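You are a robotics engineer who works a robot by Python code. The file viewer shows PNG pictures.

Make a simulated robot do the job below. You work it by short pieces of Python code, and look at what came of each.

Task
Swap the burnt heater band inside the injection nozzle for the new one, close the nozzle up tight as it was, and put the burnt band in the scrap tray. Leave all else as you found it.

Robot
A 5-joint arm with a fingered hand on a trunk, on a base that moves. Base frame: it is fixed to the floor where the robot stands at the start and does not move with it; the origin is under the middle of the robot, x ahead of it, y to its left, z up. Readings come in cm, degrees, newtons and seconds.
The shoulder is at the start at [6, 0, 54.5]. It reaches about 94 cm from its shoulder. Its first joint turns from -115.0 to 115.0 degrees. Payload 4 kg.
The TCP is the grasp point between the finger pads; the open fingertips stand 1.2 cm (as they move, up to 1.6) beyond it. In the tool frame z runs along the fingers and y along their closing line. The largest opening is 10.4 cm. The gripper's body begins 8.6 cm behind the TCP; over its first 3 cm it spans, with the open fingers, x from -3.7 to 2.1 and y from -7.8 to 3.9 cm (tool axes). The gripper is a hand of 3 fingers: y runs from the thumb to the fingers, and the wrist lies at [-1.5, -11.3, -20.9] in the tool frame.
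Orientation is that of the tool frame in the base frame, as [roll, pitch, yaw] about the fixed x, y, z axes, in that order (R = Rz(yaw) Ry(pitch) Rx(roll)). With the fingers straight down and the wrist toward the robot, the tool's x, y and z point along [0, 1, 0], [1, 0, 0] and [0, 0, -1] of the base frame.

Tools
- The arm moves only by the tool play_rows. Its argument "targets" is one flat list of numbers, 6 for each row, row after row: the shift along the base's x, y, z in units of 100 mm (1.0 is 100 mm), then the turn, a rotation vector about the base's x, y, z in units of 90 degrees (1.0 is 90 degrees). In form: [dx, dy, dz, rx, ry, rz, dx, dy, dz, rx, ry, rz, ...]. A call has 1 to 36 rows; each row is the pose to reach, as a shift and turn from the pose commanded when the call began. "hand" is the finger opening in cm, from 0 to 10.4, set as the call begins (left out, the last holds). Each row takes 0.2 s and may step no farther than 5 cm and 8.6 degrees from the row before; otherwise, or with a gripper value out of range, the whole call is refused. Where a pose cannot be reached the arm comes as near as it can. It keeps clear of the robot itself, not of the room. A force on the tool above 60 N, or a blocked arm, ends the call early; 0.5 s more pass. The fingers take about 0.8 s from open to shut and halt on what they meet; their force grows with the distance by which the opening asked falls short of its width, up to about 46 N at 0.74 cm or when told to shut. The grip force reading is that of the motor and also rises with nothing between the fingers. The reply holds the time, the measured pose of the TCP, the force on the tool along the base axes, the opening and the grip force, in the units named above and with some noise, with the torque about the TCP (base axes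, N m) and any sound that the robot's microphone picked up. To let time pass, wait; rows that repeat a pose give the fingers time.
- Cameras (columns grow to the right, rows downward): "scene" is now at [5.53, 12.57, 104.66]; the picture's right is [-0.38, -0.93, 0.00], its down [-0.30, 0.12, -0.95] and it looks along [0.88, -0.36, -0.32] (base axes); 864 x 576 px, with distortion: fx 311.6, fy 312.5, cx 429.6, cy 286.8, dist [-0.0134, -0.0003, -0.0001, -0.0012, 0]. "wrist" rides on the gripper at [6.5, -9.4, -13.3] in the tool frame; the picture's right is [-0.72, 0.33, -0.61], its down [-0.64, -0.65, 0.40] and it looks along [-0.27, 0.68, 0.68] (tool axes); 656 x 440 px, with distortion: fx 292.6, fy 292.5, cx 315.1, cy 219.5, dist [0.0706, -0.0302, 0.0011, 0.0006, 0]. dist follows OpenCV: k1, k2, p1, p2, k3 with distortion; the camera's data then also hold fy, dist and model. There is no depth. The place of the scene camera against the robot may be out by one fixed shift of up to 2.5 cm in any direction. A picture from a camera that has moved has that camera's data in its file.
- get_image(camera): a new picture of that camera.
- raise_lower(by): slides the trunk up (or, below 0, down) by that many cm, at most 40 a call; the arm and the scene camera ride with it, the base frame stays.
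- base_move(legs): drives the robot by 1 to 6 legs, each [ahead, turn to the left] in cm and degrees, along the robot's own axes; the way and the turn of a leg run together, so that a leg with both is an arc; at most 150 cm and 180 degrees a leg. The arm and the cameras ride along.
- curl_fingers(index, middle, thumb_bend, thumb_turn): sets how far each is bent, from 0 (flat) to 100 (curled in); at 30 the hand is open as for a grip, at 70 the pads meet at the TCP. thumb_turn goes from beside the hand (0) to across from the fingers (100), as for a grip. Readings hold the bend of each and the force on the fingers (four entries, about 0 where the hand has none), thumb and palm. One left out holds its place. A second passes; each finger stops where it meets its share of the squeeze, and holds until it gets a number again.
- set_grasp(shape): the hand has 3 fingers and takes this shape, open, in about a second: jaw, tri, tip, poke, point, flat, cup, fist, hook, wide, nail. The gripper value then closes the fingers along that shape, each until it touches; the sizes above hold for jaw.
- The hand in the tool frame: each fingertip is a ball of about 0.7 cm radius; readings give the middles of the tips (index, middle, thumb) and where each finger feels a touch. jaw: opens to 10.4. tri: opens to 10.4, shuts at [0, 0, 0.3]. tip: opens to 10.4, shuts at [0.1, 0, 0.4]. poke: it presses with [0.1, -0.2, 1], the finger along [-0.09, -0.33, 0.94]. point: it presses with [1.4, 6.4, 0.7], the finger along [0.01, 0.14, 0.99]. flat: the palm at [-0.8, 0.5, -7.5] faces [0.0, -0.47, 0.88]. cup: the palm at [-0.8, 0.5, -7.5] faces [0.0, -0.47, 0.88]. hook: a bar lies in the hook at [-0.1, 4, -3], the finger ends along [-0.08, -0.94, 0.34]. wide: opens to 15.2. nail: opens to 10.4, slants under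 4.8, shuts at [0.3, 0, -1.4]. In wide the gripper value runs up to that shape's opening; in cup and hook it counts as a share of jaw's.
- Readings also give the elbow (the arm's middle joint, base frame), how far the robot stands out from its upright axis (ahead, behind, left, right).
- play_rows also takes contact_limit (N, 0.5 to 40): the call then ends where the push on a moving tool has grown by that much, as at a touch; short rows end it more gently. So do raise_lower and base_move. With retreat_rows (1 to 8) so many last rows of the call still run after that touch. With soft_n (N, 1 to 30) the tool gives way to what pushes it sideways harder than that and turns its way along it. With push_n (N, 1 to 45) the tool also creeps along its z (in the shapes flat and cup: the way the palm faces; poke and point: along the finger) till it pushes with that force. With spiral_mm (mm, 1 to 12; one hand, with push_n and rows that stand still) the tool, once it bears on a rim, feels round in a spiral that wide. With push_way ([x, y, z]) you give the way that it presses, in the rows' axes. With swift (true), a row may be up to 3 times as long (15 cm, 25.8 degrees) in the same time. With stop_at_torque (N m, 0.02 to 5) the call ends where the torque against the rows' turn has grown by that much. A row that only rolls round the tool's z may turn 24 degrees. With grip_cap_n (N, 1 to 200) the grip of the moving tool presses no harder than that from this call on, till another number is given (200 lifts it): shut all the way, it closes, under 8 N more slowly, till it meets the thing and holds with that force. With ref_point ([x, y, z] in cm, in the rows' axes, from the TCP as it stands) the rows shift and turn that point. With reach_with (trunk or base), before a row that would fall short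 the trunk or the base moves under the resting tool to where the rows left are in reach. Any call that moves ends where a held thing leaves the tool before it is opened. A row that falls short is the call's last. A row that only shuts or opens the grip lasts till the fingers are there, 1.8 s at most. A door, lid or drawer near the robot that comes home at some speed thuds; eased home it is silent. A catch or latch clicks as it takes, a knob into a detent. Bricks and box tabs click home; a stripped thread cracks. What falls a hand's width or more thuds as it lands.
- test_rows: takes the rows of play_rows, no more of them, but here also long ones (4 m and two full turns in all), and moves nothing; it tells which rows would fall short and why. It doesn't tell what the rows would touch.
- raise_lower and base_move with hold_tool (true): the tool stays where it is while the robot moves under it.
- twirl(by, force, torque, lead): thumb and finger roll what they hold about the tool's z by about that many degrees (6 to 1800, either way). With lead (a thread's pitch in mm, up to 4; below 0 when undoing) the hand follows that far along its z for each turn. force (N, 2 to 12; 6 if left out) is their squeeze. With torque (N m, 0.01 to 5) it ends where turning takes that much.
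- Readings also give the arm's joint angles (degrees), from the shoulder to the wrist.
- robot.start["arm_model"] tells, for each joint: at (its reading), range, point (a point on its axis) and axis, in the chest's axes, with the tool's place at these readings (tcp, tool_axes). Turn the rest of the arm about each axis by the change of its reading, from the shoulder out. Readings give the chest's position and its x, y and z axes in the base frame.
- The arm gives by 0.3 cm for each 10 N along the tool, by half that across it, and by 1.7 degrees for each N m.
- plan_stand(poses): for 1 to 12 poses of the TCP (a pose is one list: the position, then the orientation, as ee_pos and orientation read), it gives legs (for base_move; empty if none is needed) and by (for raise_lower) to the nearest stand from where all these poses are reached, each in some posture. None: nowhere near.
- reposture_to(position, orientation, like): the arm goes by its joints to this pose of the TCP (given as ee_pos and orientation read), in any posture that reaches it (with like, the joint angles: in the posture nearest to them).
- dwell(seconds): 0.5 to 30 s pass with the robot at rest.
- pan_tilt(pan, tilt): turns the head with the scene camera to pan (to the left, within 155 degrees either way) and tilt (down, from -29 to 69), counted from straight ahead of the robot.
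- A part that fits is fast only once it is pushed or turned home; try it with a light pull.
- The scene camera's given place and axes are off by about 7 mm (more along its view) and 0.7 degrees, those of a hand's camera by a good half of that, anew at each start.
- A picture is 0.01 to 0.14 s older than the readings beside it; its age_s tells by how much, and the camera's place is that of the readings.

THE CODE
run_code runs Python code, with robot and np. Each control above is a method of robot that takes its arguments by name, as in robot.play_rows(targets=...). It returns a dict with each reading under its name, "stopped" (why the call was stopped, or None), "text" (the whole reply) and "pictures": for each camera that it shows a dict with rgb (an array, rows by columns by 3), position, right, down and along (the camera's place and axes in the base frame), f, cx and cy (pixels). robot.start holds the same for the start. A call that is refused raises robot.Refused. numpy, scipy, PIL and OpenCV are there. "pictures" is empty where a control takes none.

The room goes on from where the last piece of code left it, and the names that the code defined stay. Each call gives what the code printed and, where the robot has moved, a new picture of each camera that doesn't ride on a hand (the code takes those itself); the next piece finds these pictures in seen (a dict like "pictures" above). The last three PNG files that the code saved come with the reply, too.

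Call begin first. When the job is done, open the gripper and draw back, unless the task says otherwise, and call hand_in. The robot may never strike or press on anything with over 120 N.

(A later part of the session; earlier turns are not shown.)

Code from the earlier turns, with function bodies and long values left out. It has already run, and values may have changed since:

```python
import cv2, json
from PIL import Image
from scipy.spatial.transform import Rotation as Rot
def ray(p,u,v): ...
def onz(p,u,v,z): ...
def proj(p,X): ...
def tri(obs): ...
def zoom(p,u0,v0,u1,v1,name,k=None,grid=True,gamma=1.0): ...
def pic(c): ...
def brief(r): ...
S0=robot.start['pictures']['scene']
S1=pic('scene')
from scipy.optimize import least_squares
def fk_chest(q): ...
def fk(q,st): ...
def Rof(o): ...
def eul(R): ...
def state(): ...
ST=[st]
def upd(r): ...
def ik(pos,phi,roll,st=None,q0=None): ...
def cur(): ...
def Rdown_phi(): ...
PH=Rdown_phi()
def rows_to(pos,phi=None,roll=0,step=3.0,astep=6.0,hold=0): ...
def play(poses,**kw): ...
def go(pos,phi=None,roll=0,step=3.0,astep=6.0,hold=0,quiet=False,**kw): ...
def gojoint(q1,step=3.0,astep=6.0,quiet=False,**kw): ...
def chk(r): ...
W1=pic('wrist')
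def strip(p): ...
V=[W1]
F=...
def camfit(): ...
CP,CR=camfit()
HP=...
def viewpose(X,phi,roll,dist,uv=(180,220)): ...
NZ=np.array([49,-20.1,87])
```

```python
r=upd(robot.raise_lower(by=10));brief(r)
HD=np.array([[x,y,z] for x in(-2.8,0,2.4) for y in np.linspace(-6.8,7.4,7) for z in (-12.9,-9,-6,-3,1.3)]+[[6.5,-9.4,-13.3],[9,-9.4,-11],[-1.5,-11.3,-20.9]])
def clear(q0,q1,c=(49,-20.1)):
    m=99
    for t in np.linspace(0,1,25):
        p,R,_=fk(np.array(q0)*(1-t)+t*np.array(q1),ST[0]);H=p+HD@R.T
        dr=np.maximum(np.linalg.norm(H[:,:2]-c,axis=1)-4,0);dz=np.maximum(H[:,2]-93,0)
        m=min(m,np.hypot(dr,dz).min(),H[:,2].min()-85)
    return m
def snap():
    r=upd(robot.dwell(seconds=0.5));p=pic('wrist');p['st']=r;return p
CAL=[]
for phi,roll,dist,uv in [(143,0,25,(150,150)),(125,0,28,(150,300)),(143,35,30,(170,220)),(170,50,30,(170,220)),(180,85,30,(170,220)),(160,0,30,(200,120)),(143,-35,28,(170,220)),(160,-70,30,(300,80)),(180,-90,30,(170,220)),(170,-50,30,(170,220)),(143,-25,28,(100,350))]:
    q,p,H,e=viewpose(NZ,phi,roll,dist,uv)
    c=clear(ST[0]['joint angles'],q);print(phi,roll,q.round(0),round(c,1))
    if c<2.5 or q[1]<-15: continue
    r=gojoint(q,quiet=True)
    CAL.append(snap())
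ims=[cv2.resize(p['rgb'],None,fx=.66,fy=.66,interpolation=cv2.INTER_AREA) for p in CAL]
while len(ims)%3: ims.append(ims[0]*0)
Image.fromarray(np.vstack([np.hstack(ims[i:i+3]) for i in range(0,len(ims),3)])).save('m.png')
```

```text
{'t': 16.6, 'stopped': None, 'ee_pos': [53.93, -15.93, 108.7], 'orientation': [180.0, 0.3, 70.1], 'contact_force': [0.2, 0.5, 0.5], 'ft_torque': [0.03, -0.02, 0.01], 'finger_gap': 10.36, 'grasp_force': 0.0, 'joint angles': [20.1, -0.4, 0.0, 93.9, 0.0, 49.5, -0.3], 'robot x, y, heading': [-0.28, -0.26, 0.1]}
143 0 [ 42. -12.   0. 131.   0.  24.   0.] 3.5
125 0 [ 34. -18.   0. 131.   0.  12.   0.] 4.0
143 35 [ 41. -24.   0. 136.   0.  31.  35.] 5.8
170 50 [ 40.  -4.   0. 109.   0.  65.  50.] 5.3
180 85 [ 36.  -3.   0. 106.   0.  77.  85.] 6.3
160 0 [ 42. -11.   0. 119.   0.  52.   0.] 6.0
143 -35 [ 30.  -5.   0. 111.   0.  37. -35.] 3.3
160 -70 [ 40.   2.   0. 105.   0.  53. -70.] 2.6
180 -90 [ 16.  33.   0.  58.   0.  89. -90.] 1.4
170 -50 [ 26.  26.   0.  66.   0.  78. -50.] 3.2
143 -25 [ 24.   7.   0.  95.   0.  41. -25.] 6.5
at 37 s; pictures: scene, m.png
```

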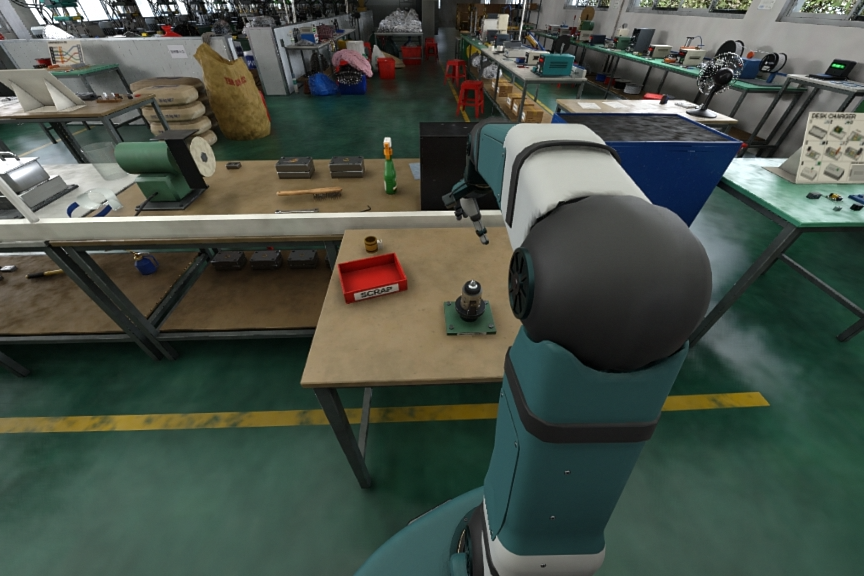

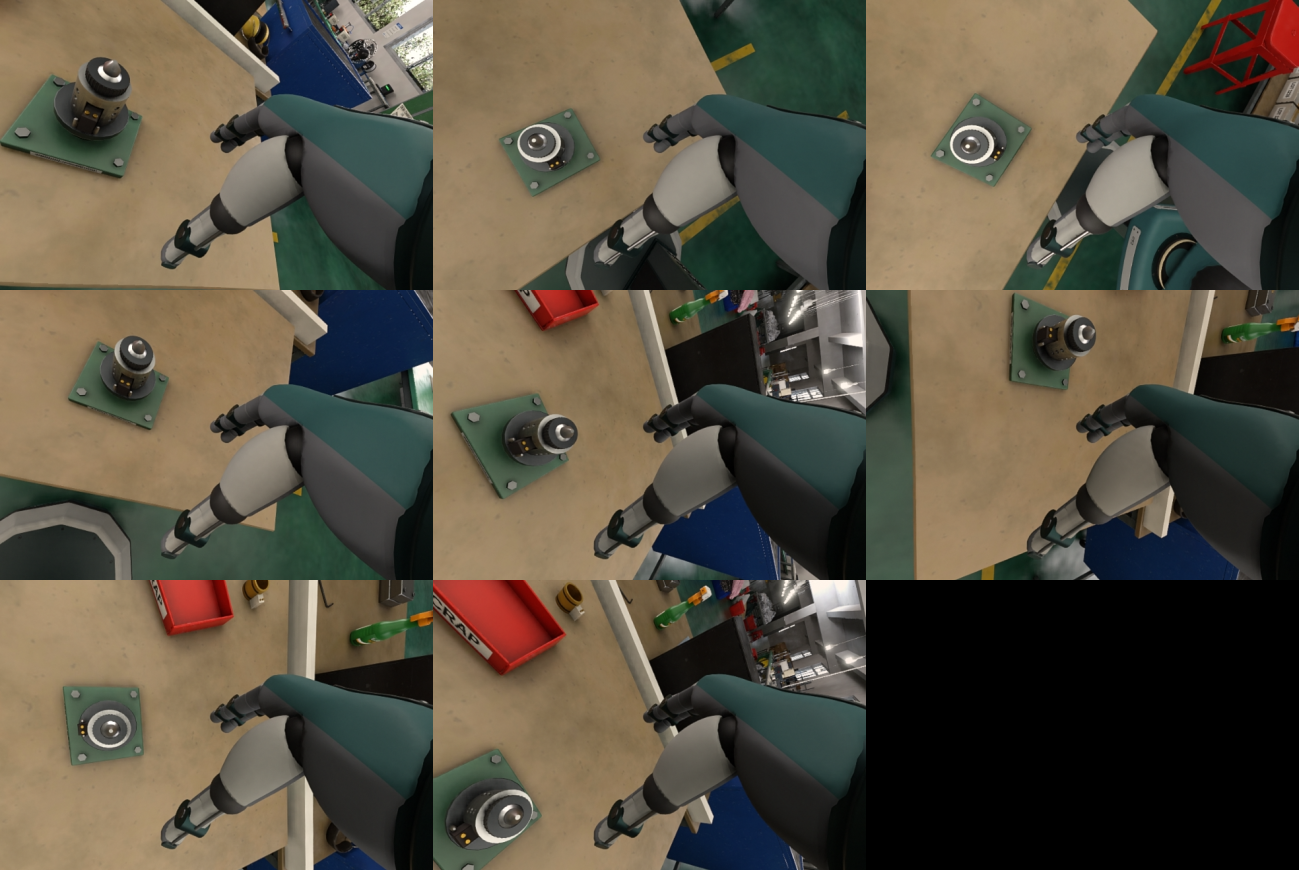

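```python
ALL=V+CAL
X0={'bFL':[47.17,-14.29,81.75],'bBL':[54.53,-17.26,81.85],'bFR':[43.51,-23.02,81.95],'bBR':[50.87,-25.99,81.9],'tL':[46.42,-18.79,88.15],'tR':[46.17,-19.46,88.08]}
from scipy import ndimage as ndi
def blobs(p,kind):
    im=cv2.resize(p['rgb'],None,fx=4,fy=4,interpolation=cv2.INTER_CUBIC).astype(float)
    R,G,B=im[...,0],im[...,1],im[...,2]
    if kind=='t': m=(R>130)&(R-B>75)&(G>95)
    else: m=(G-R<8)&(abs(R-B)<22)&(G>95)&(G<200)
    L,n=ndi.label(m);out=[]
    for i,s in enumerate(ndi.find_objects(L)):
        mm=L[s]==i+1;a=mm.sum()/16
        if (kind=='t' and 4<a<60) or (kind=='b' and 30<a<300 and a*16/mm.size>0.55):
            cy,cx=ndi.center_of_mass(mm);out.append(((cx+s[1].start+.5)/4-.5,(cy+s[0].start+.5)/4-.5,a))
    return np.array(out)
OBS=[];tiles=[]
for i,p in enumerate(ALL):
    bb={k:blobs(p,k) for k in 'bt'}
    got={}
    off=np.zeros(2)
    for k,X in X0.items():
        if k[0]=='t': continue
        uv=proj(p,X)[0];b=bb[k[0]]
        if len(b)==0: continue
        d=np.linalg.norm(b[:,:2]-uv,axis=1);j=d.argmin()
        if d[j]<9: got[k]=b[j,:2]
    uvs=proj(p,[X0['tL'],X0['tR']]);b=bb['t']
    if len(b)>=2:
        d=np.linalg.norm(b[:,:2]-uvs.mean(0),axis=1);j=np.argsort(d)[:2]
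        if d[j].max()<14:
            a,c=b[j[0],:2],b[j[1],:2]
            if (a-c)@(uvs[0]-uvs[1])<0:a,c=c,a
            got['tL']=a;got['tR']=c
    for k in got: OBS.append((i,k,got[k]))
    c=proj(p,[49,-20,84])[0].astype(int)
    im=np.pad(p['rgb'],((110,110),(110,110),(0,0)))[c[1]:c[1]+220,c[0]:c[0]+220]
    im=cv2.resize(im,None,fx=1.5,fy=1.5)
    for k,uv in got.items(): cv2.circle(im,tuple(((uv-c+110+.5)*1.5).astype(int).tolist()),2,(255,0,0),-1)
    tiles.append(im)
Image.fromarray(np.vstack([np.hstack(tiles[i:i+4]) for i in range(0,12,4)])).save('m.png')
def corr(p,c):
    M=np.stack([p['right'],p['down'],p['along']],1);q=dict(p)
    U,_,Vt=np.linalg.svd(M);M=U@Vt
    q['position']=np.array(p['position'])+M@c[:3];M2=M@Rot.from_rotvec(np.radians(c[3:6])).as_matrix()
    q['right'],q['down'],q['along']=M2.T;return q
keys=list(X0)
def res(x):
    c=x[:6];Xs=dict(zip(keys,x[6:].reshape(-1,3)));P=[corr(p,c) for p in ALL]
    return np.concatenate([proj(P[i],Xs[k])[0]-uv for i,k,uv in OBS]+[c[:3]/0.5,c[3:]/0.6])
s=least_squares(res,np.r_[np.zeros(6),np.array([X0[k] for k in keys]).ravel()],loss='soft_l1')
print(s.x[:6].round(3));print(dict(zip(keys,s.x[6:].reshape(-1,3).round(2).tolist())))
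e=s.fun[:-6].reshape(-1,2);print(np.sqrt((e**2).mean()))
for i in range(len(ALL)): print(i,[(k,e[j].round(1).tolist()) for j,(ii,k,_) in enumerate(OBS) if ii==i])
print(np.sqrt(np.diag(np.linalg.inv(s.jac.T@s.jac)))[:9].round(3))
WC=s.x[:6].copy()
```

```text
[-0.014 -0.038  0.06  -0.57   0.076  0.493]
{'bFL': [47.1, -14.29, 81.62], 'bBL': [54.45, -17.38, 81.59], 'bFR': [43.36, -23.16, 81.6], 'bBR': [50.76, -26.29, 81.27], 'tL': [46.25, -18.78, 88.04], 'tR': [45.98, -19.43, 88.02]}
0.788434846357599
0 [('bFL', [-0.9, 0.4]), ('bBL', [-1.2, 0.5]), ('bFR', [-0.9, 0.7]), ('tL', [-1.2, 1.0]), ('tR', [-1.1, 0.9])]
1 [('bFL', [0.5, -0.4]), ('bBL', [-0.0, -0.0]), ('bFR', [0.1, -0.4]), ('tL', [0.0, -0.1]), ('tR', [0.0, -0.0])]
2 [('bFL', [1.2, 0.0]), ('bBL', [0.6, 0.5]), ('bFR', [0.6, 0.2]), ('tL', [0.8, 0.5]), ('tR', [0.7, 0.5])]
3 [('bFL', [-0.8, 0.4]), ('bBL', [-1.0, 0.5]), ('tL', [-0.9, 1.4]), ('tR', [-0.9, 1.3])]
4 [('bFL', [-0.5, 1.4]), ('bFR', [-0.3, 1.2])]
5 [('bFL', [0.0, -0.1]), ('bBL', [0.2, 0.2]), ('bFR', [0.0, -0.1]), ('bBR', [0.4, 0.4]), ('tL', [0.0, 0.1]), ('tR', [0.0, 0.1])]
6 [('bFL', [-0.6, -0.5]), ('bBL', [-0.0, -0.3]), ('bFR', [-0.5, -0.2]), ('bBR', [-0.0, -0.1]), ('tL', [-0.6, -0.4]), ('tR', [-0.5, -0.5])]
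7 [('bFL', [-0.0, -0.6]), ('bBL', [-0.0, -0.4]), ('bFR', [-0.1, -0.2]), ('tL', [-0.0, -0.1]), ('tR', [-0.1, -0.2])]
8 [('bFL', [3.1, 0.1]), ('bBL', [1.8, 0.1]), ('bFR', [2.2, -0.6]), ('bBR', [0.3, -0.1]), ('tL', [2.1, 0.0]), ('tR', [2.1, 0.1])]
9 [('bFL', [-0.4, -0.8]), ('bFR', [-0.5, -0.4]), ('tL', [-0.7, -0.7]), ('tR', [-0.6, -0.6])]
10 [('bFL', [-0.1, -0.0]), ('bBL', [-0.4, -0.2]), ('bFR', [0.2, -0.0]), ('bBR', [0.1, -0.4]), ('tL', [-0.5, 0.2]), ('tR', [-0.6, 0.2])]
11 [('bBL', [0.4, -1.2]), ('bFR', [0.0, 0.5]), ('tL', [1.0, -2.2]), ('tR', [1.0, -2.3])]
[0.12  0.105 0.075 0.172 0.21  0.117 0.048 0.035 0.155]
at 37 s; pictures: m.png
```

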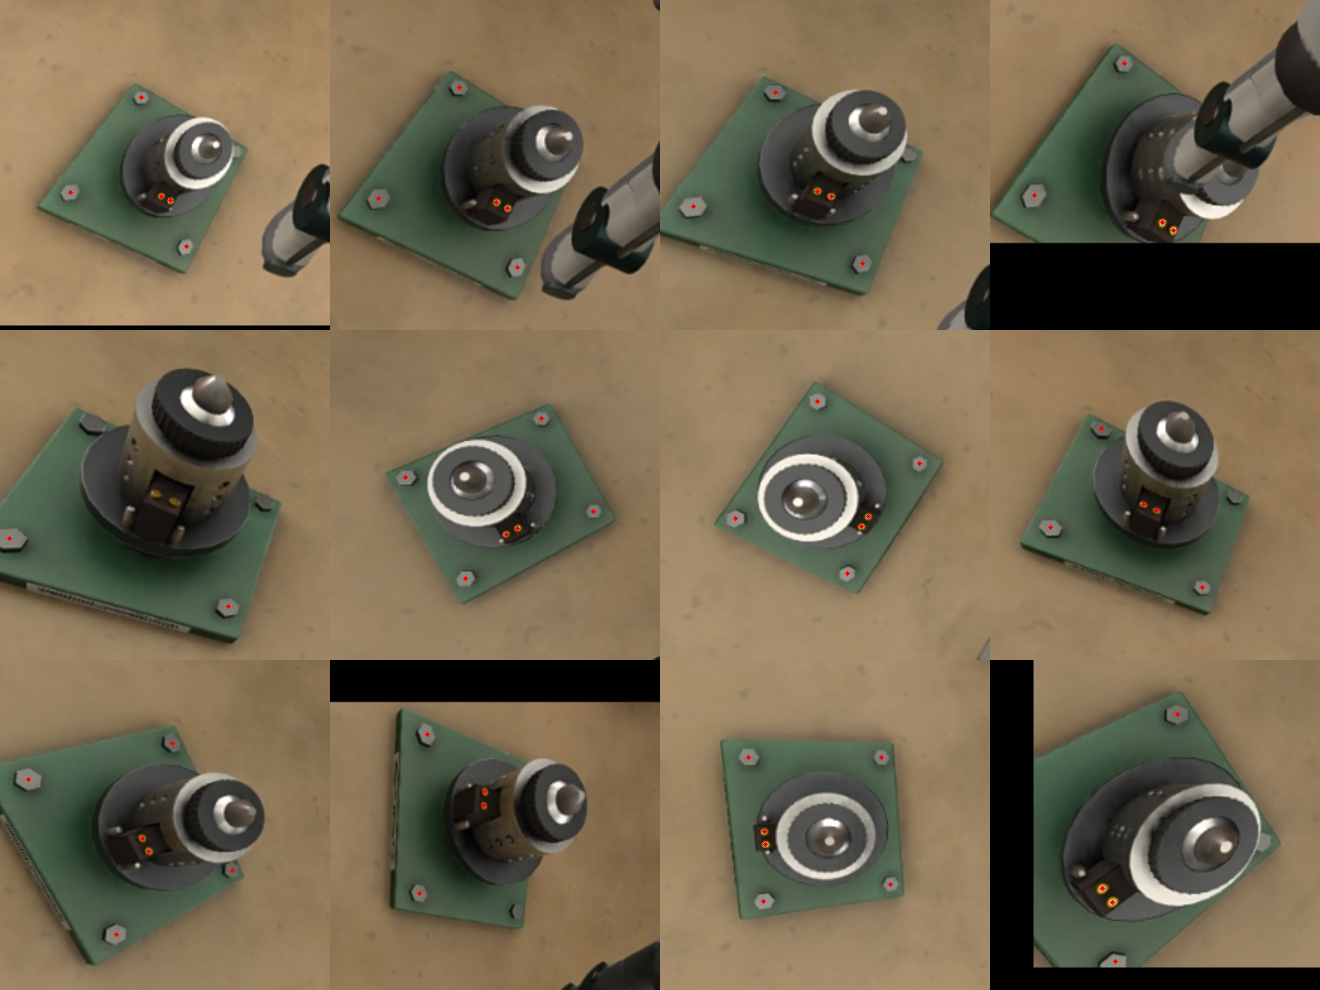

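```python
XS=dict(zip(keys,s.x[6:].reshape(-1,3)))
def refine(p,obs):
    def f(c):
        q=corr(p,c);return np.concatenate([(proj(q,X)[0]-uv)/0.3 for X,uv in obs]+[c[:3]/0.06,c[3:]/0.08])
    return corr(p,least_squares(f,np.zeros(6)).x)
AC=[refine(corr(p,WC),[(XS[k],uv) for ii,k,uv in OBS if ii==i]) for i,p in enumerate(ALL)]
def circ(c,r,z,n=72): 
    a=np.linspace(0,2*np.pi,n);return np.stack([c[0]+r*np.cos(a),c[1]+r*np.sin(a),z+0*a],1)
def overlay(p,curves,cen,half=80,k=6,gamma=0.75,name=None,th=1):
    c=proj(p,cen)[0].astype(int);P=400
    im=np.pad(p['rgb'],((P,P),(P,P),(0,0)))[c[1]+P-half:c[1]+P+half,c[0]+P-half:c[0]+P+half]
    im=(255*(im/255.)**gamma).astype(np.uint8)
    im=cv2.resize(im,None,fx=k,fy=k,interpolation=cv2.INTER_CUBIC).copy()
    cols=[(255,0,0),(0,255,0),(0,160,255),(255,255,0),(255,0,255),(0,255,255)]
    for j,C in enumerate(curves):
        uv=(proj(p,C)-c+half+.5)*k
        for x,y in uv: cv2.circle(im,(int(x),int(y)),th,cols[j%6],-1)
    u0,v0=c-half
    for u in range((u0//20+1)*20,u0+2*half,20):
        x=int((u-u0+.5)*k); cv2.line(im,(x,0),(x,8),(255,255,0),1); cv2.putText(im,str(u),(x-12,20),0,.4,(255,255,0),1)
    for v in range((v0//20+1)*20,v0+2*half,20):
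        y=int((v-v0+.5)*k); cv2.line(im,(0,y),(8,y),(255,255,0),1); cv2.putText(im,str(v),(10,y+4),0,.4,(255,255,0),1)
    if name: Image.fromarray(im).save(name)
    return im
def sample(p,X):
    uv=proj(p,X.reshape(-1,3)).astype(np.float32).reshape(X.shape[0],X.shape[1],2)
    return cv2.remap(p['rgb'],uv[...,0],uv[...,1],cv2.INTER_CUBIC)
def edgefit(views,c,r,z,band=0.2,fix=None,ang=None,it=3):
    x=np.array([c[0],c[1],r,z],float)
    for _ in range(it):
        pts=[]
        a=np.radians(np.arange(0,360,5) if ang is None else ang);t=np.linspace(-band,band,21)
        for p in views:
            X=np.stack([x[0]+(x[2]+t[None])*np.cos(a)[:,None],x[1]+(x[2]+t[None])*np.sin(a)[:,None],x[3]+0*t[None]*a[:,None]],2)
            I=sample(p,X).astype(float);g=np.linalg.norm(np.gradient(I,axis=1),axis=2);j=g.argmax(1)
            for i in range(len(a)):
                if 0<j[i]<20 and g[i,j[i]]>2.0:
                    o=np.array(p['position']);pts.append(np.r_[o,X[i,j[i]]-o])
        pts=np.array(pts)
        def f(y):
            if fix is not None: y=np.where(fix,x,y)
            Q=pts[:,:3]+pts[:,3:]*((y[3]-pts[:,2])/pts[:,5])[:,None];return np.hypot(Q[:,0]-y[0],Q[:,1]-y[1])-y[2]
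        s=least_squares(f,x,loss='cauchy',f_scale=0.03);x=np.where(fix,x,s.x) if fix is not None else s.x
    return x,np.median(abs(s.fun)),len(pts)
C=(48.92,-20.28);vs=[AC[i] for i in (0,1,2,4,5,6,7,8,9,10,11)]
for nm,r_,z_ in [('nut',1.8,91.4),('sleeve',2.25,90.2),('flange',3.6,84.7)]:
    print(nm,edgefit(vs,C,r_,z_,band=0.3))
cur_=[circ(C,1.8,91.4),circ(C,2.25,90.2),circ(C,3.6,84.7)]
overlay(AC[4],cur_,[*C,87],half=80,name='z0.png')
ud=np.array([0.92,-0.391,0]);wd=np.array([0.391,0.92,0])
a=np.linspace(5,-5,1000);b=np.linspace(81.6,79.6,200)
X=np.array([*C,0])-6*ud+a[None,:,None]*wd+b[:,None,None]*np.array([0,0,1])
Image.fromarray(np.vstack([sample(AC[i],X) for i in (4,7)]+[sample(S0,X+[-.3,.9,0])])).save('z1.png')
```

```text
nut (array([ 48.89787167, -20.27663824,   1.80278013,  91.18067722]), np.float64(0.029771486916537526), 753)
sleeve (array([ 48.8918716 , -20.27872146,   2.35093248,  90.01256185]), np.float64(0.028837032884642788), 735)
flange (array([ 48.95959149, -20.28693797,   3.67590198,  84.8529236 ]), np.float64(0.030859607126365596), 698)
at 37 s; pictures: z0.png, z1.png
```

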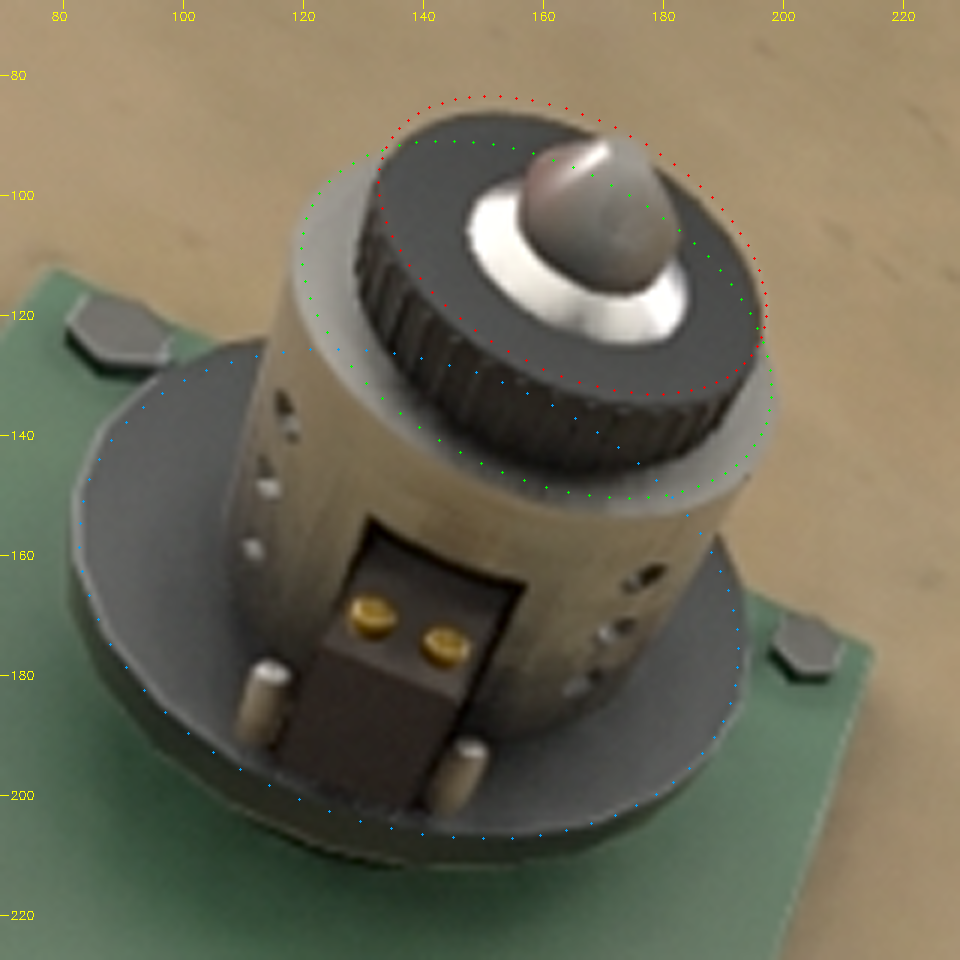

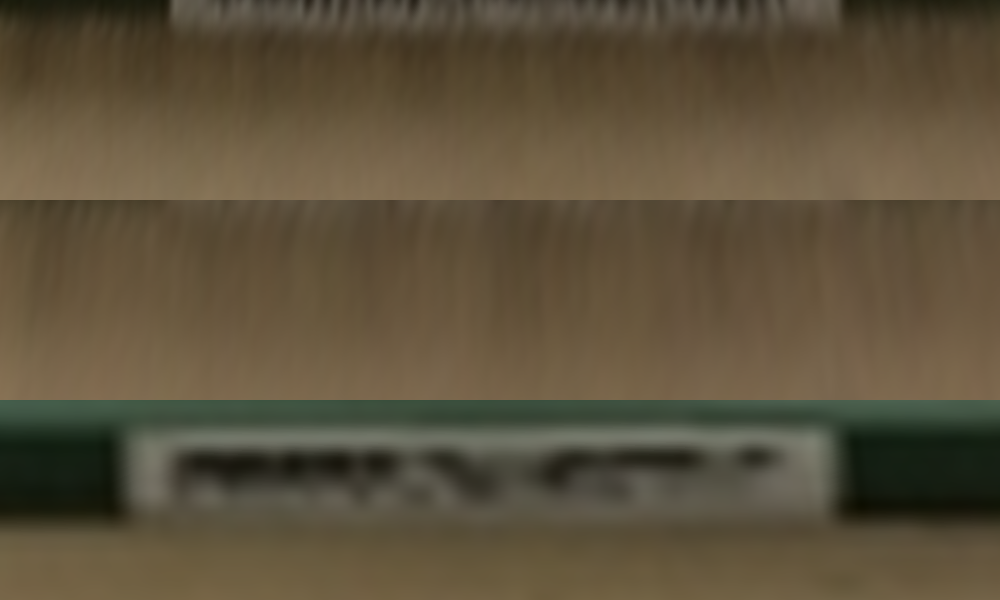

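```python
q,R,e=ik(np.array([52,-10,112]),PH,0);r=gojoint(q)
ims=[];LOOK=[]
for pan,tilt in [(50,50),(130,50),(-140,50),(-80,50)]:
    upd(robot.pan_tilt(pan=pan,tilt=tilt));p=pic('scene');LOOK.append(p);ims.append(cv2.resize(p['rgb'],None,fx=.8,fy=.8,interpolation=cv2.INTER_AREA))
Image.fromarray(np.vstack([np.hstack(ims[:2]),np.hstack(ims[2:])])).save('m.png')
upd(robot.pan_tilt(pan=0,tilt=60))
```

```text
{'t': 39.0, 'stopped': None, 'ee_pos': [52.03, -9.95, 111.94], 'orientation': [-180.0, -0.1, 75.8], 'contact_force': [0.1, -0.6, -0.4], 'ft_torque': [0.0, 0.01, 0.01], 'finger_gap': 10.4, 'grasp_force': 0.1, 'joint angles': [14.1, -5.6, 0.0, 94.2, 0.0, 54.4, 0.1], 'robot x, y, heading': [-0.28, -0.26, 0.1]}
at 51 s; pictures: scene, m.png
```

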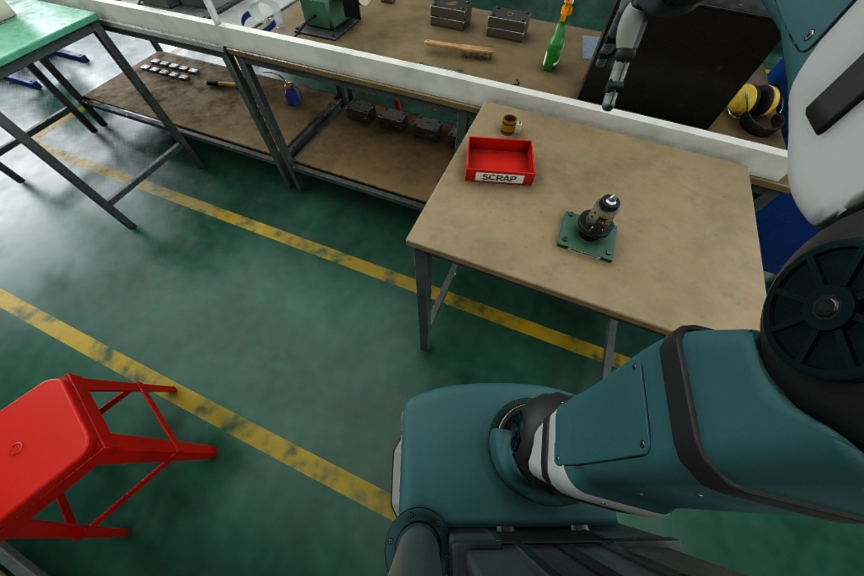

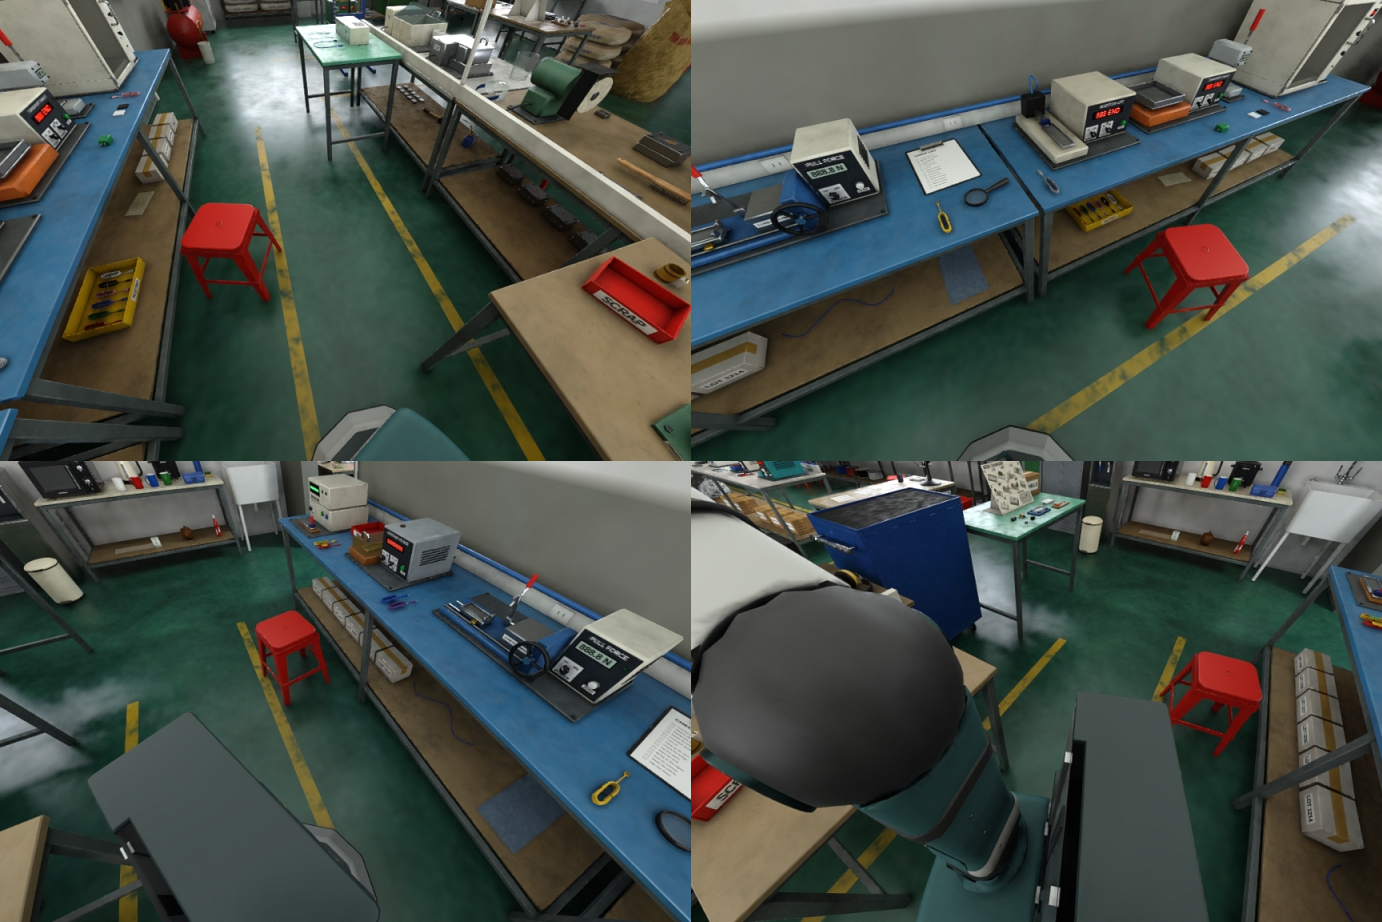

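```python
TA=np.radians(-23);ud=np.array([np.cos(TA),np.sin(TA),0]);wd=np.array([-np.sin(TA),np.cos(TA),0])
def uw(X): return np.array([X[0]*ud[0]+X[1]*ud[1],X[0]*wd[0]+X[1]*wd[1]])
def xy(u,w,z=0): return u*ud+w*wd+np.array([0,0,z])
def L(i,x,y,z=0):
    x-=691*(i%2);y-=461*(i//2);return uw(onz(LOOK[i],x/.8,y/.8,z)).round(0)
print('stool1',L(0,268,300),L(0,208,298),L(0,283,250),L(1,1147,327),L(1,1207,319))
print('bench back legs',L(1,1033,303),L(2,360,700),'top edge',L(1,1040,210,80),L(1,700,340,80),L(2,370,611,80))
print('stool2',L(2,287,705),L(2,329,681),L(2,262,675))
print('left bench legs',L(0,425,195),L(0,520,281,15),'green tbl',L(0,330,160))
print('table leg',L(0,425,372))
for n,(a,b) in dict(BL=(339.5,204),BR=(569,201),FL=(286,356),FR=(671,344)).items(): print(n,uw(onz(S1,a,b,80)).round(1))
for n,(a,b) in dict(BL=(330,234.5),BR=(391.5,224),FL=(336,262),FR=(404.5,248.5)).items(): print('tray',n,uw(onz(S1,a,b,84.3)).round(1))
print(uw([*C,0]),uw([86.7,-5.4,0]))
print(ST[0]['stands out'])
```

```text
stool1 [-34.  95.] [-68. 107.] [-20. 129.] [-35.  94.] [-22. 127.]
bench back legs [-75.  45.] [-76. -86.] top edge [-71.  46.] [-70. -42.] [-68. -72.]
stool2 [ -29. -105.] [ -64. -112.] [ -21. -141.]
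left bench legs [ 99. 150.] [104.  58.] green tbl [ 37. 220.]
table leg [36. 35.]
BL [96.3 40.4]
BR [ 96.1 -38.3]
FL [34.8 39.5]
FR [ 35.  -36.4]
tray BL [70.6 37.5]
tray BR [75.5 21.3]
tray FL [58.5 33.6]
tray FR [63.5 17.3]
[52.95512472  0.44672838] [81.91771889 28.90566263]
[59.4, 28.6, 32.6, 32.6]
at 51 s; pictures: none, as the robot has not moved
```

```python
upd(robot.pan_tilt(pan=-10,tilt=45))
q,R,e=ik(np.array([52,1.5,112]),PH,0);r=gojoint(q)
r=upd(robot.base_move(legs=[[0,-23],[-18,0]]));brief(r);chk(r);print(r['chest position'],r['chest axes'])
q,R,e=ik(xy(42,-11,100),105,0);print(np.round(q),clear(ST[0]['joint angles'],q))
r=gojoint(q)
r=go(xy(42,-11,89),phi=100,contact_limit=8);chk(r)
SV=corr(snap(),WC);Image.fromarray(SV['rgb']).save('w.png')
overlay(SV,[circ(C,1.8,91.18),circ(C,2.35,90.01),circ(C,3.68,84.85)],[*C,85],half=110,k=4,name='z0.png')
```

```text
{'t': 53.1, 'stopped': None, 'ee_pos': [51.99, 1.32, 111.96], 'orientation': [180.0, 0.3, 90.2], 'contact_force': [-0.4, 0.2, 0.2], 'ft_torque': [0.0, 0.0, -0.02], 'finger_gap': 10.4, 'grasp_force': 0.1, 'joint angles': [0.3, -7.7, 0.0, 96.3, 0.0, 54.4, -0.4], 'robot x, y, heading': [-0.28, -0.26, 0.1]}
{'t': 56.1, 'stopped': None, 'ee_pos': [31.56, -11.9, 112.08], 'orientation': [180.0, 0.0, 67.0], 'contact_force': [-0.5, 0.2, 0.6], 'ft_torque': [0.0, -0.03, 0.01], 'finger_gap': 10.4, 'grasp_force': 0.0, 'joint angles': [0.2, -7.7, 0.0, 96.4, 0.0, 54.3, 0.0], 'robot x, y, heading': [-16.58, 6.9, -23.1]}
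[-16.75, 7.03, 94.28] [[0.9213, -0.3888, 0.0003], [0.3888, 0.9213, -0.0001], [-0.0002, 0.0002, 1.0]]
[ 13.  -1.   0. 129.   0. -23.   0.] 9.78720533010383
{'t': 58.6, 'stopped': None, 'ee_pos': [34.58, -26.52, 99.91], 'orientation': [142.1, -0.4, 54.0], 'contact_force': [-0.6, -0.5, -0.1], 'ft_torque': [-0.03, -0.01, -0.01], 'finger_gap': 10.4, 'grasp_force': 0.0, 'joint angles': [13.1, -1.0, 0.0, 128.7, 0.0, -22.7, 0.4], 'robot x, y, heading': [-16.57, 6.9, -23.1]}
{'t': 63.4, 'stopped': None, 'ee_pos': [34.21, -26.47, 88.96], 'orientation': [136.8, 0.4, 54.0], 'contact_force': [-0.2, -0.3, 0.2], 'ft_torque': [0.01, 0.01, 0.02], 'finger_gap': 10.4, 'grasp_force': 0.1, 'joint angles': [13.2, 15.0, 0.0, 136.8, 0.0, -51.8, -0.4], 'robot x, y, heading': [-16.57, 6.9, -23.1]}
at 64 s; pictures: scene, w.png, z0.png
```

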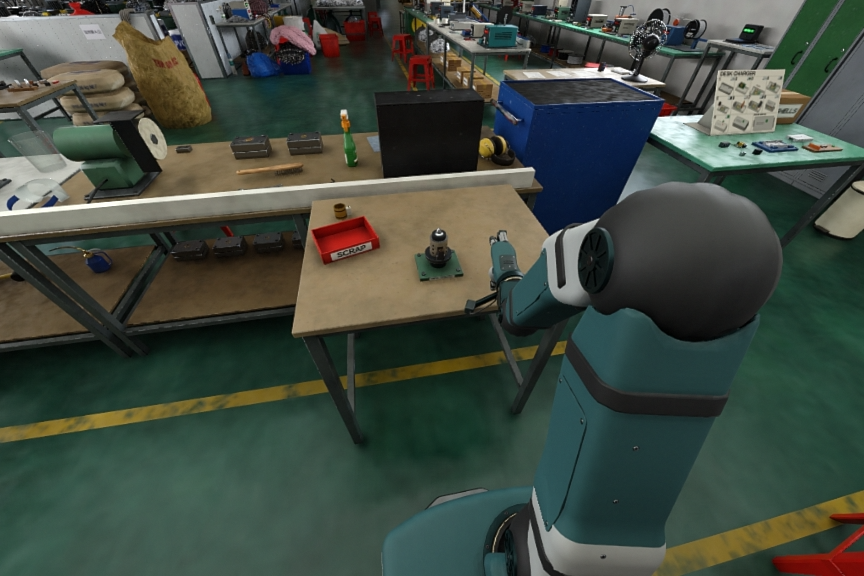

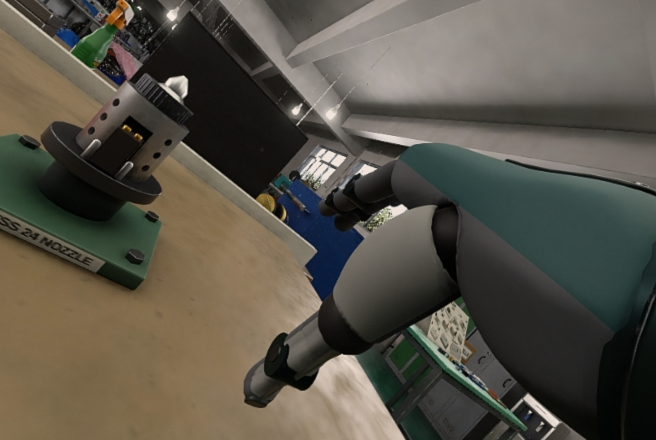

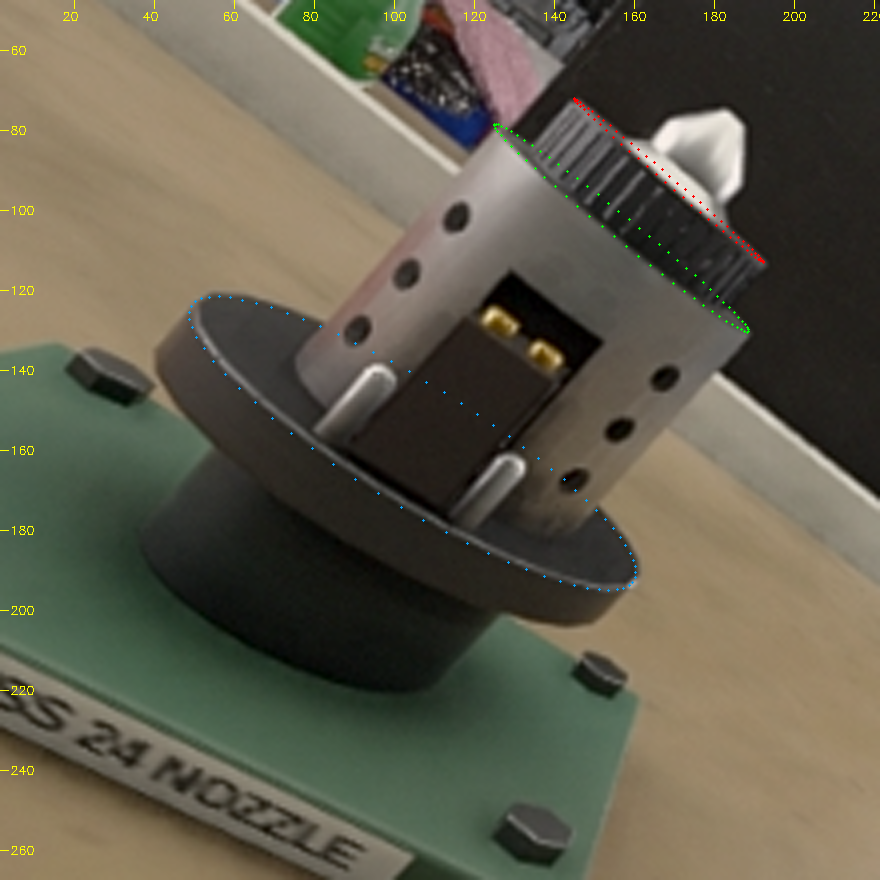

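```python
def ortho(p,O,e1,e2,r1,r2,k=100,name=None,gamma=0.7,lines=True):
    a=np.arange(r1[0],r1[1],1/k);b=np.arange(r2[1],r2[0],-1/k)
    X=np.array(O,float)+a[None,:,None]*np.array(e1)+b[:,None,None]*np.array(e2)
    im=(255*(sample(p,X)/255.)**gamma).astype(np.uint8).copy()
    for v in range(int(np.ceil(r1[0])),int(np.ceil(r1[1]))):
        x=int((v-r1[0])*k);cv2.line(im,(x,0),(x,10),(255,255,0),1);cv2.putText(im,str(v),(x-6,24),0,.45,(255,255,0),1)
    for v in range(int(np.ceil(r2[0])),int(np.ceil(r2[1]))):
        y=int((r2[1]-v)*k);cv2.line(im,(0,y),(10,y),(255,255,0),1);cv2.putText(im,str(v),(12,y+5),0,.45,(255,255,0),1)
        if lines:
            for w in range(int(np.ceil(r1[0])),int(np.ceil(r1[1]))): cv2.circle(im,(int((w-r1[0])*k),y),1,(255,0,0),-1)
    if name: Image.fromarray(im).save(name)
    return im
C=np.array([48.9,-20.28]);C3=np.array([*C,0]);Z=np.array([0,0,1.])
a=ortho(SV,C3,-wd,Z,(-4,4),(84,94),k=80);b=ortho(SV,C3-2.3*ud,-wd,Z,(-4,4),(84,94),k=80)
Image.fromarray(np.hstack([a,b])).save('z0.png')
ortho(AC[10],C3+87.8*Z,-wd,ud,(-4,4),(-5,3),k=100,name='z1.png')
r=go(xy(42,-11,102),phi=105)
q,R,e=ik(xy(36,1.5,112),PH,0);r=gojoint(q)
def base(): 
    s=ST[0];A=np.array(s['chest axes']);return uw(s['chest position']).round(1),round(np.degrees(np.arctan2(A[0,1],A[0,0]))+23,1)
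print(base())
```

```text
{'t': 65.5, 'stopped': None, 'ee_pos': [34.44, -26.68, 102.12], 'orientation': [141.9, -0.2, 53.8], 'contact_force': [0.3, 0.8, 0.4], 'ft_torque': [-0.01, -0.01, 0.02], 'finger_gap': 10.4, 'grasp_force': 0.0, 'joint angles': [13.3, -2.9, 0.0, 126.8, 0.0, -19.0, 0.2], 'robot x, y, heading': [-16.57, 6.9, -23.1]}
{'t': 67.7, 'stopped': None, 'ee_pos': [33.8, -12.71, 112.1], 'orientation': [180.0, 0.1, 67.2], 'contact_force': [0.2, 0.1, 0.7], 'ft_torque': [-0.04, 0.0, -0.01], 'finger_gap': 10.4, 'grasp_force': 0.1, 'joint angles': [0.1, -3.8, 0.0, 92.1, 0.0, 54.6, -0.1], 'robot x, y, heading': [-16.57, 6.9, -23.1]}
(array([-18.1,  -0.1]), np.float64(0.1))
at 68 s; pictures: scene, z0.png, z1.png
```

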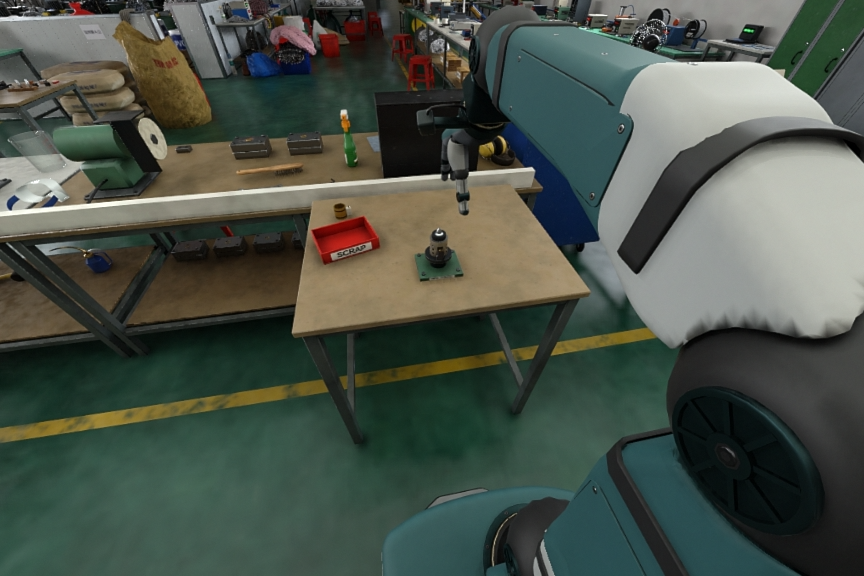

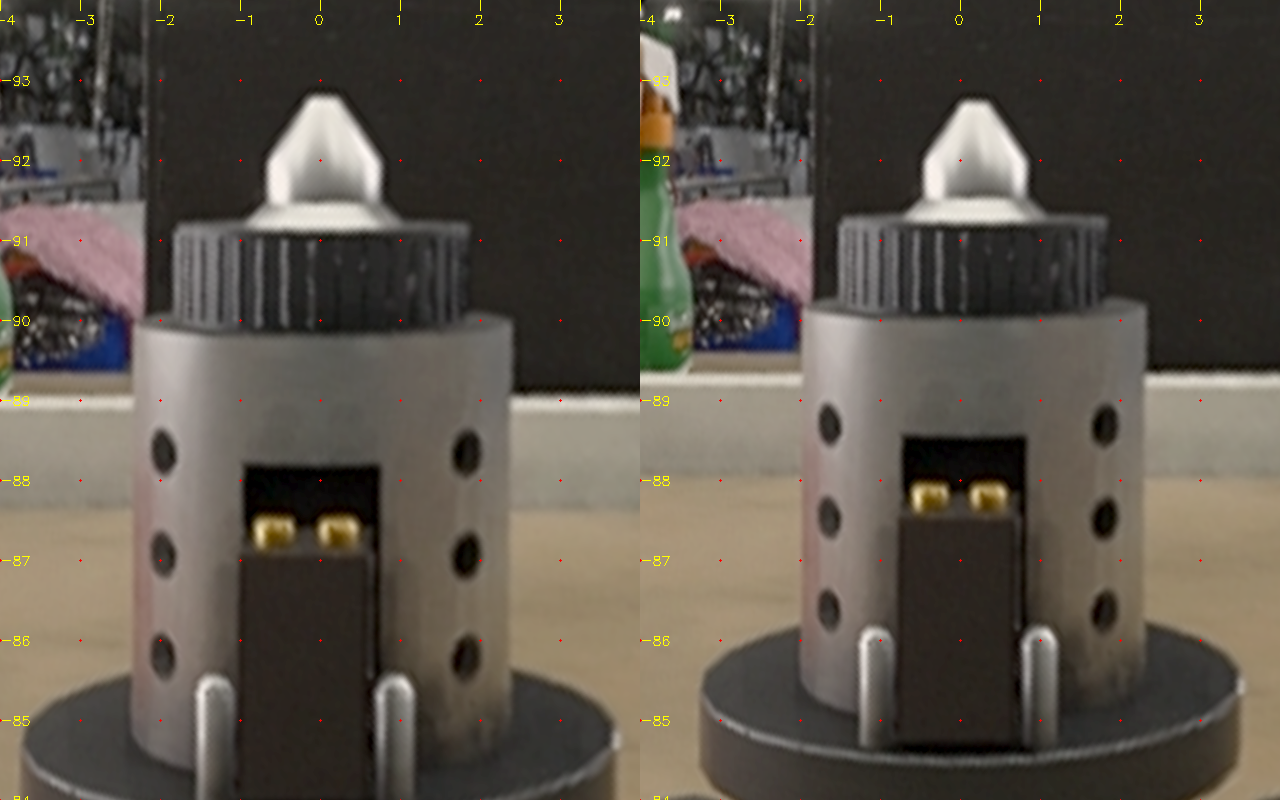

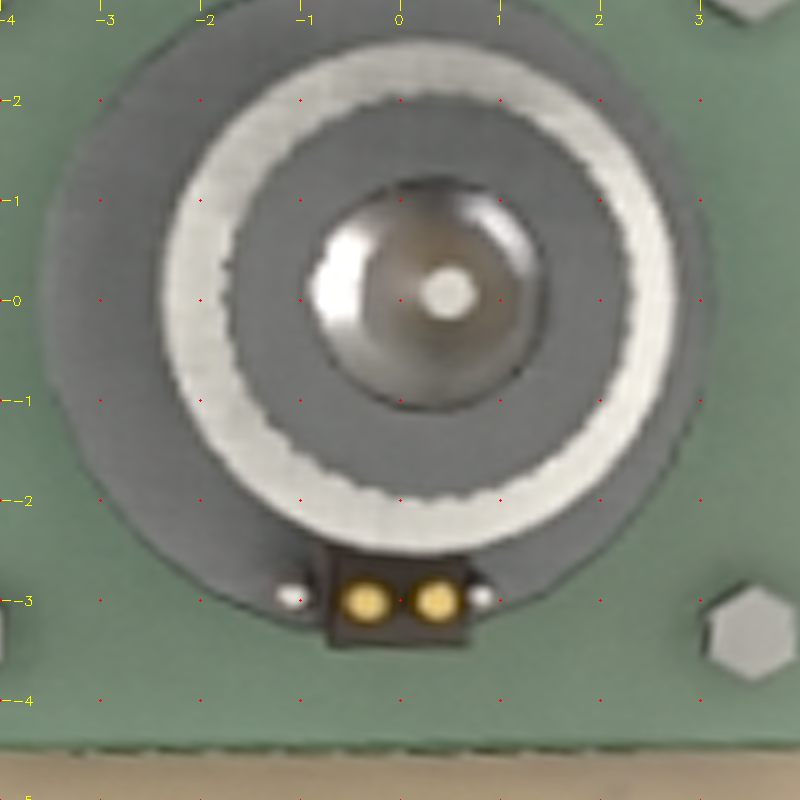

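```python
def drive(legs):
    r=upd(robot.base_move(legs=legs));chk(r);print('base',base(),r['stopped'],r['stands out']);return r
drive([[0,90],[22,0],[0,-90]])
drive([[18,0]])
r=upd(robot.raise_lower(by=8))
NB=xy(81.9,28.9,84)
q,R,e=ik(xy(76,26,100),PH,0);print(np.round(q),e)
r=gojoint(q)
upd(robot.pan_tilt(pan=0,tilt=50))
B1=corr(snap(),WC);Image.fromarray(B1['rgb']).save('w.png')
```

```text
base (array([-18.5,  22.3]), np.float64(0.5)) None [61.8, 28.6, 32.6, 32.6]
base (array([-0.2, 22.6]), np.float64(0.4)) None [61.8, 28.6, 32.6, 32.6]
[-1. 38.  0. 67.  0. 38.  0.] 1.1518070888109295e-11
{'t': 82.9, 'stopped': None, 'ee_pos': [79.95, -5.74, 99.93], 'orientation': [-179.7, 0.0, 68.6], 'contact_force': [-0.9, -0.2, -0.1], 'ft_torque': [0.03, -0.01, 0.03], 'finger_gap': 10.4, 'grasp_force': 0.1, 'joint angles': [-1.1, 37.8, 0.0, 67.3, 0.0, 38.2, -0.1], 'robot x, y, heading': [8.46, 20.73, -22.6]}
at 84 s; pictures: scene, w.png
```

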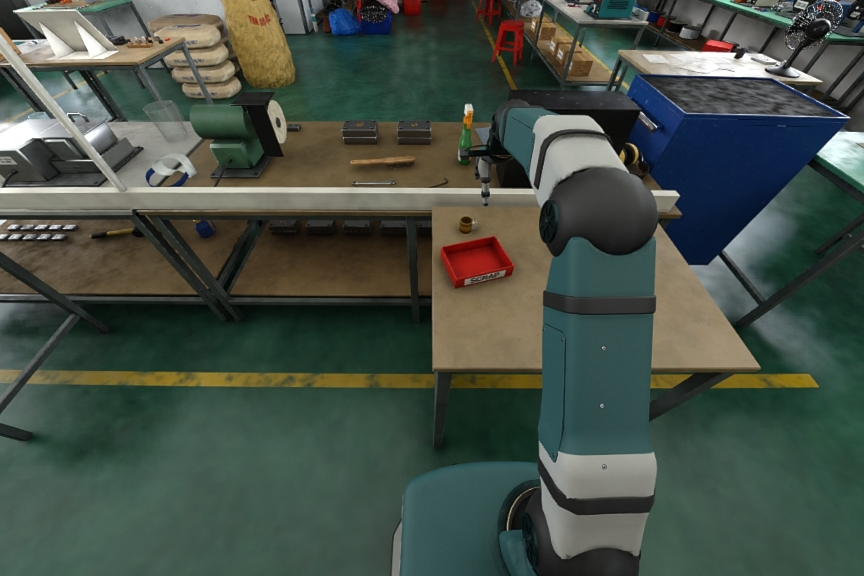

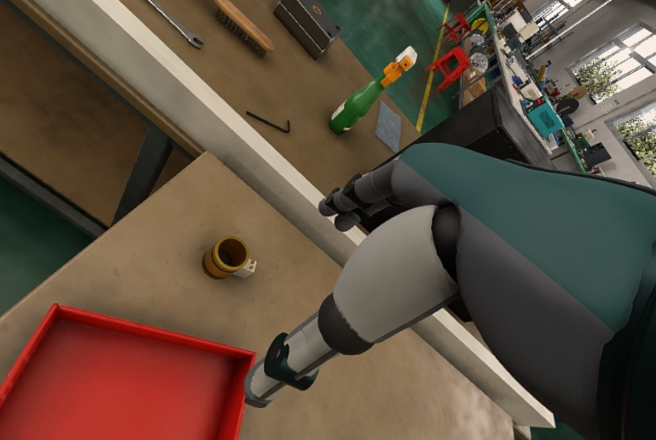

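```python
BV=[B1]
for pos,phi in [(xy(76,22,91),PH),(xy(83,20,91),PH),(xy(81,27,93),PH)]:
    r=go(pos,phi=phi,contact_limit=None) if False else go(pos,phi=phi)
    chk(r);BV.append(corr(snap(),WC))
for i,p in enumerate(BV[1:]): overlay(p,[],NB-[0,0,1],half=60,k=7,name=f'v{i}.png')
```

```text
{'t': 85.7, 'stopped': None, 'ee_pos': [78.72, -9.48, 91.21], 'orientation': [-180.0, 0.0, 65.3], 'contact_force': [-0.2, -0.8, -0.8], 'ft_torque': [-0.01, -0.01, -0.02], 'finger_gap': 10.4, 'grasp_force': 0.1, 'joint angles': [2.1, 42.3, 0.0, 74.3, 0.0, 26.4, 0.0], 'robot x, y, heading': [8.46, 20.73, -22.6]}
{'t': 87.2, 'stopped': None, 'ee_pos': [83.93, -14.16, 91.07], 'orientation': [-180.0, 0.2, 64.0], 'contact_force': [0.5, -1.0, 0.1], 'ft_torque': [-0.01, -0.01, 0.0], 'finger_gap': 10.4, 'grasp_force': 0.0, 'joint angles': [3.5, 57.1, 0.0, 47.6, 0.0, 38.3, -0.2], 'robot x, y, heading': [8.46, 20.73, -22.6]}
{'t': 88.7, 'stopped': None, 'ee_pos': [85.46, -6.55, 92.77], 'orientation': [-179.8, -0.1, 69.3], 'contact_force': [-0.5, -0.6, 0.6], 'ft_torque': [0.04, -0.01, -0.01], 'finger_gap': 10.4, 'grasp_force': 0.1, 'joint angles': [-2.1, 52.3, 0.0, 53.4, 0.0, 37.5, 0.3], 'robot x, y, heading': [8.46, 20.73, -22.6]}
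at 89 s; pictures: scene, v0.png, v1.png, v2.png
```

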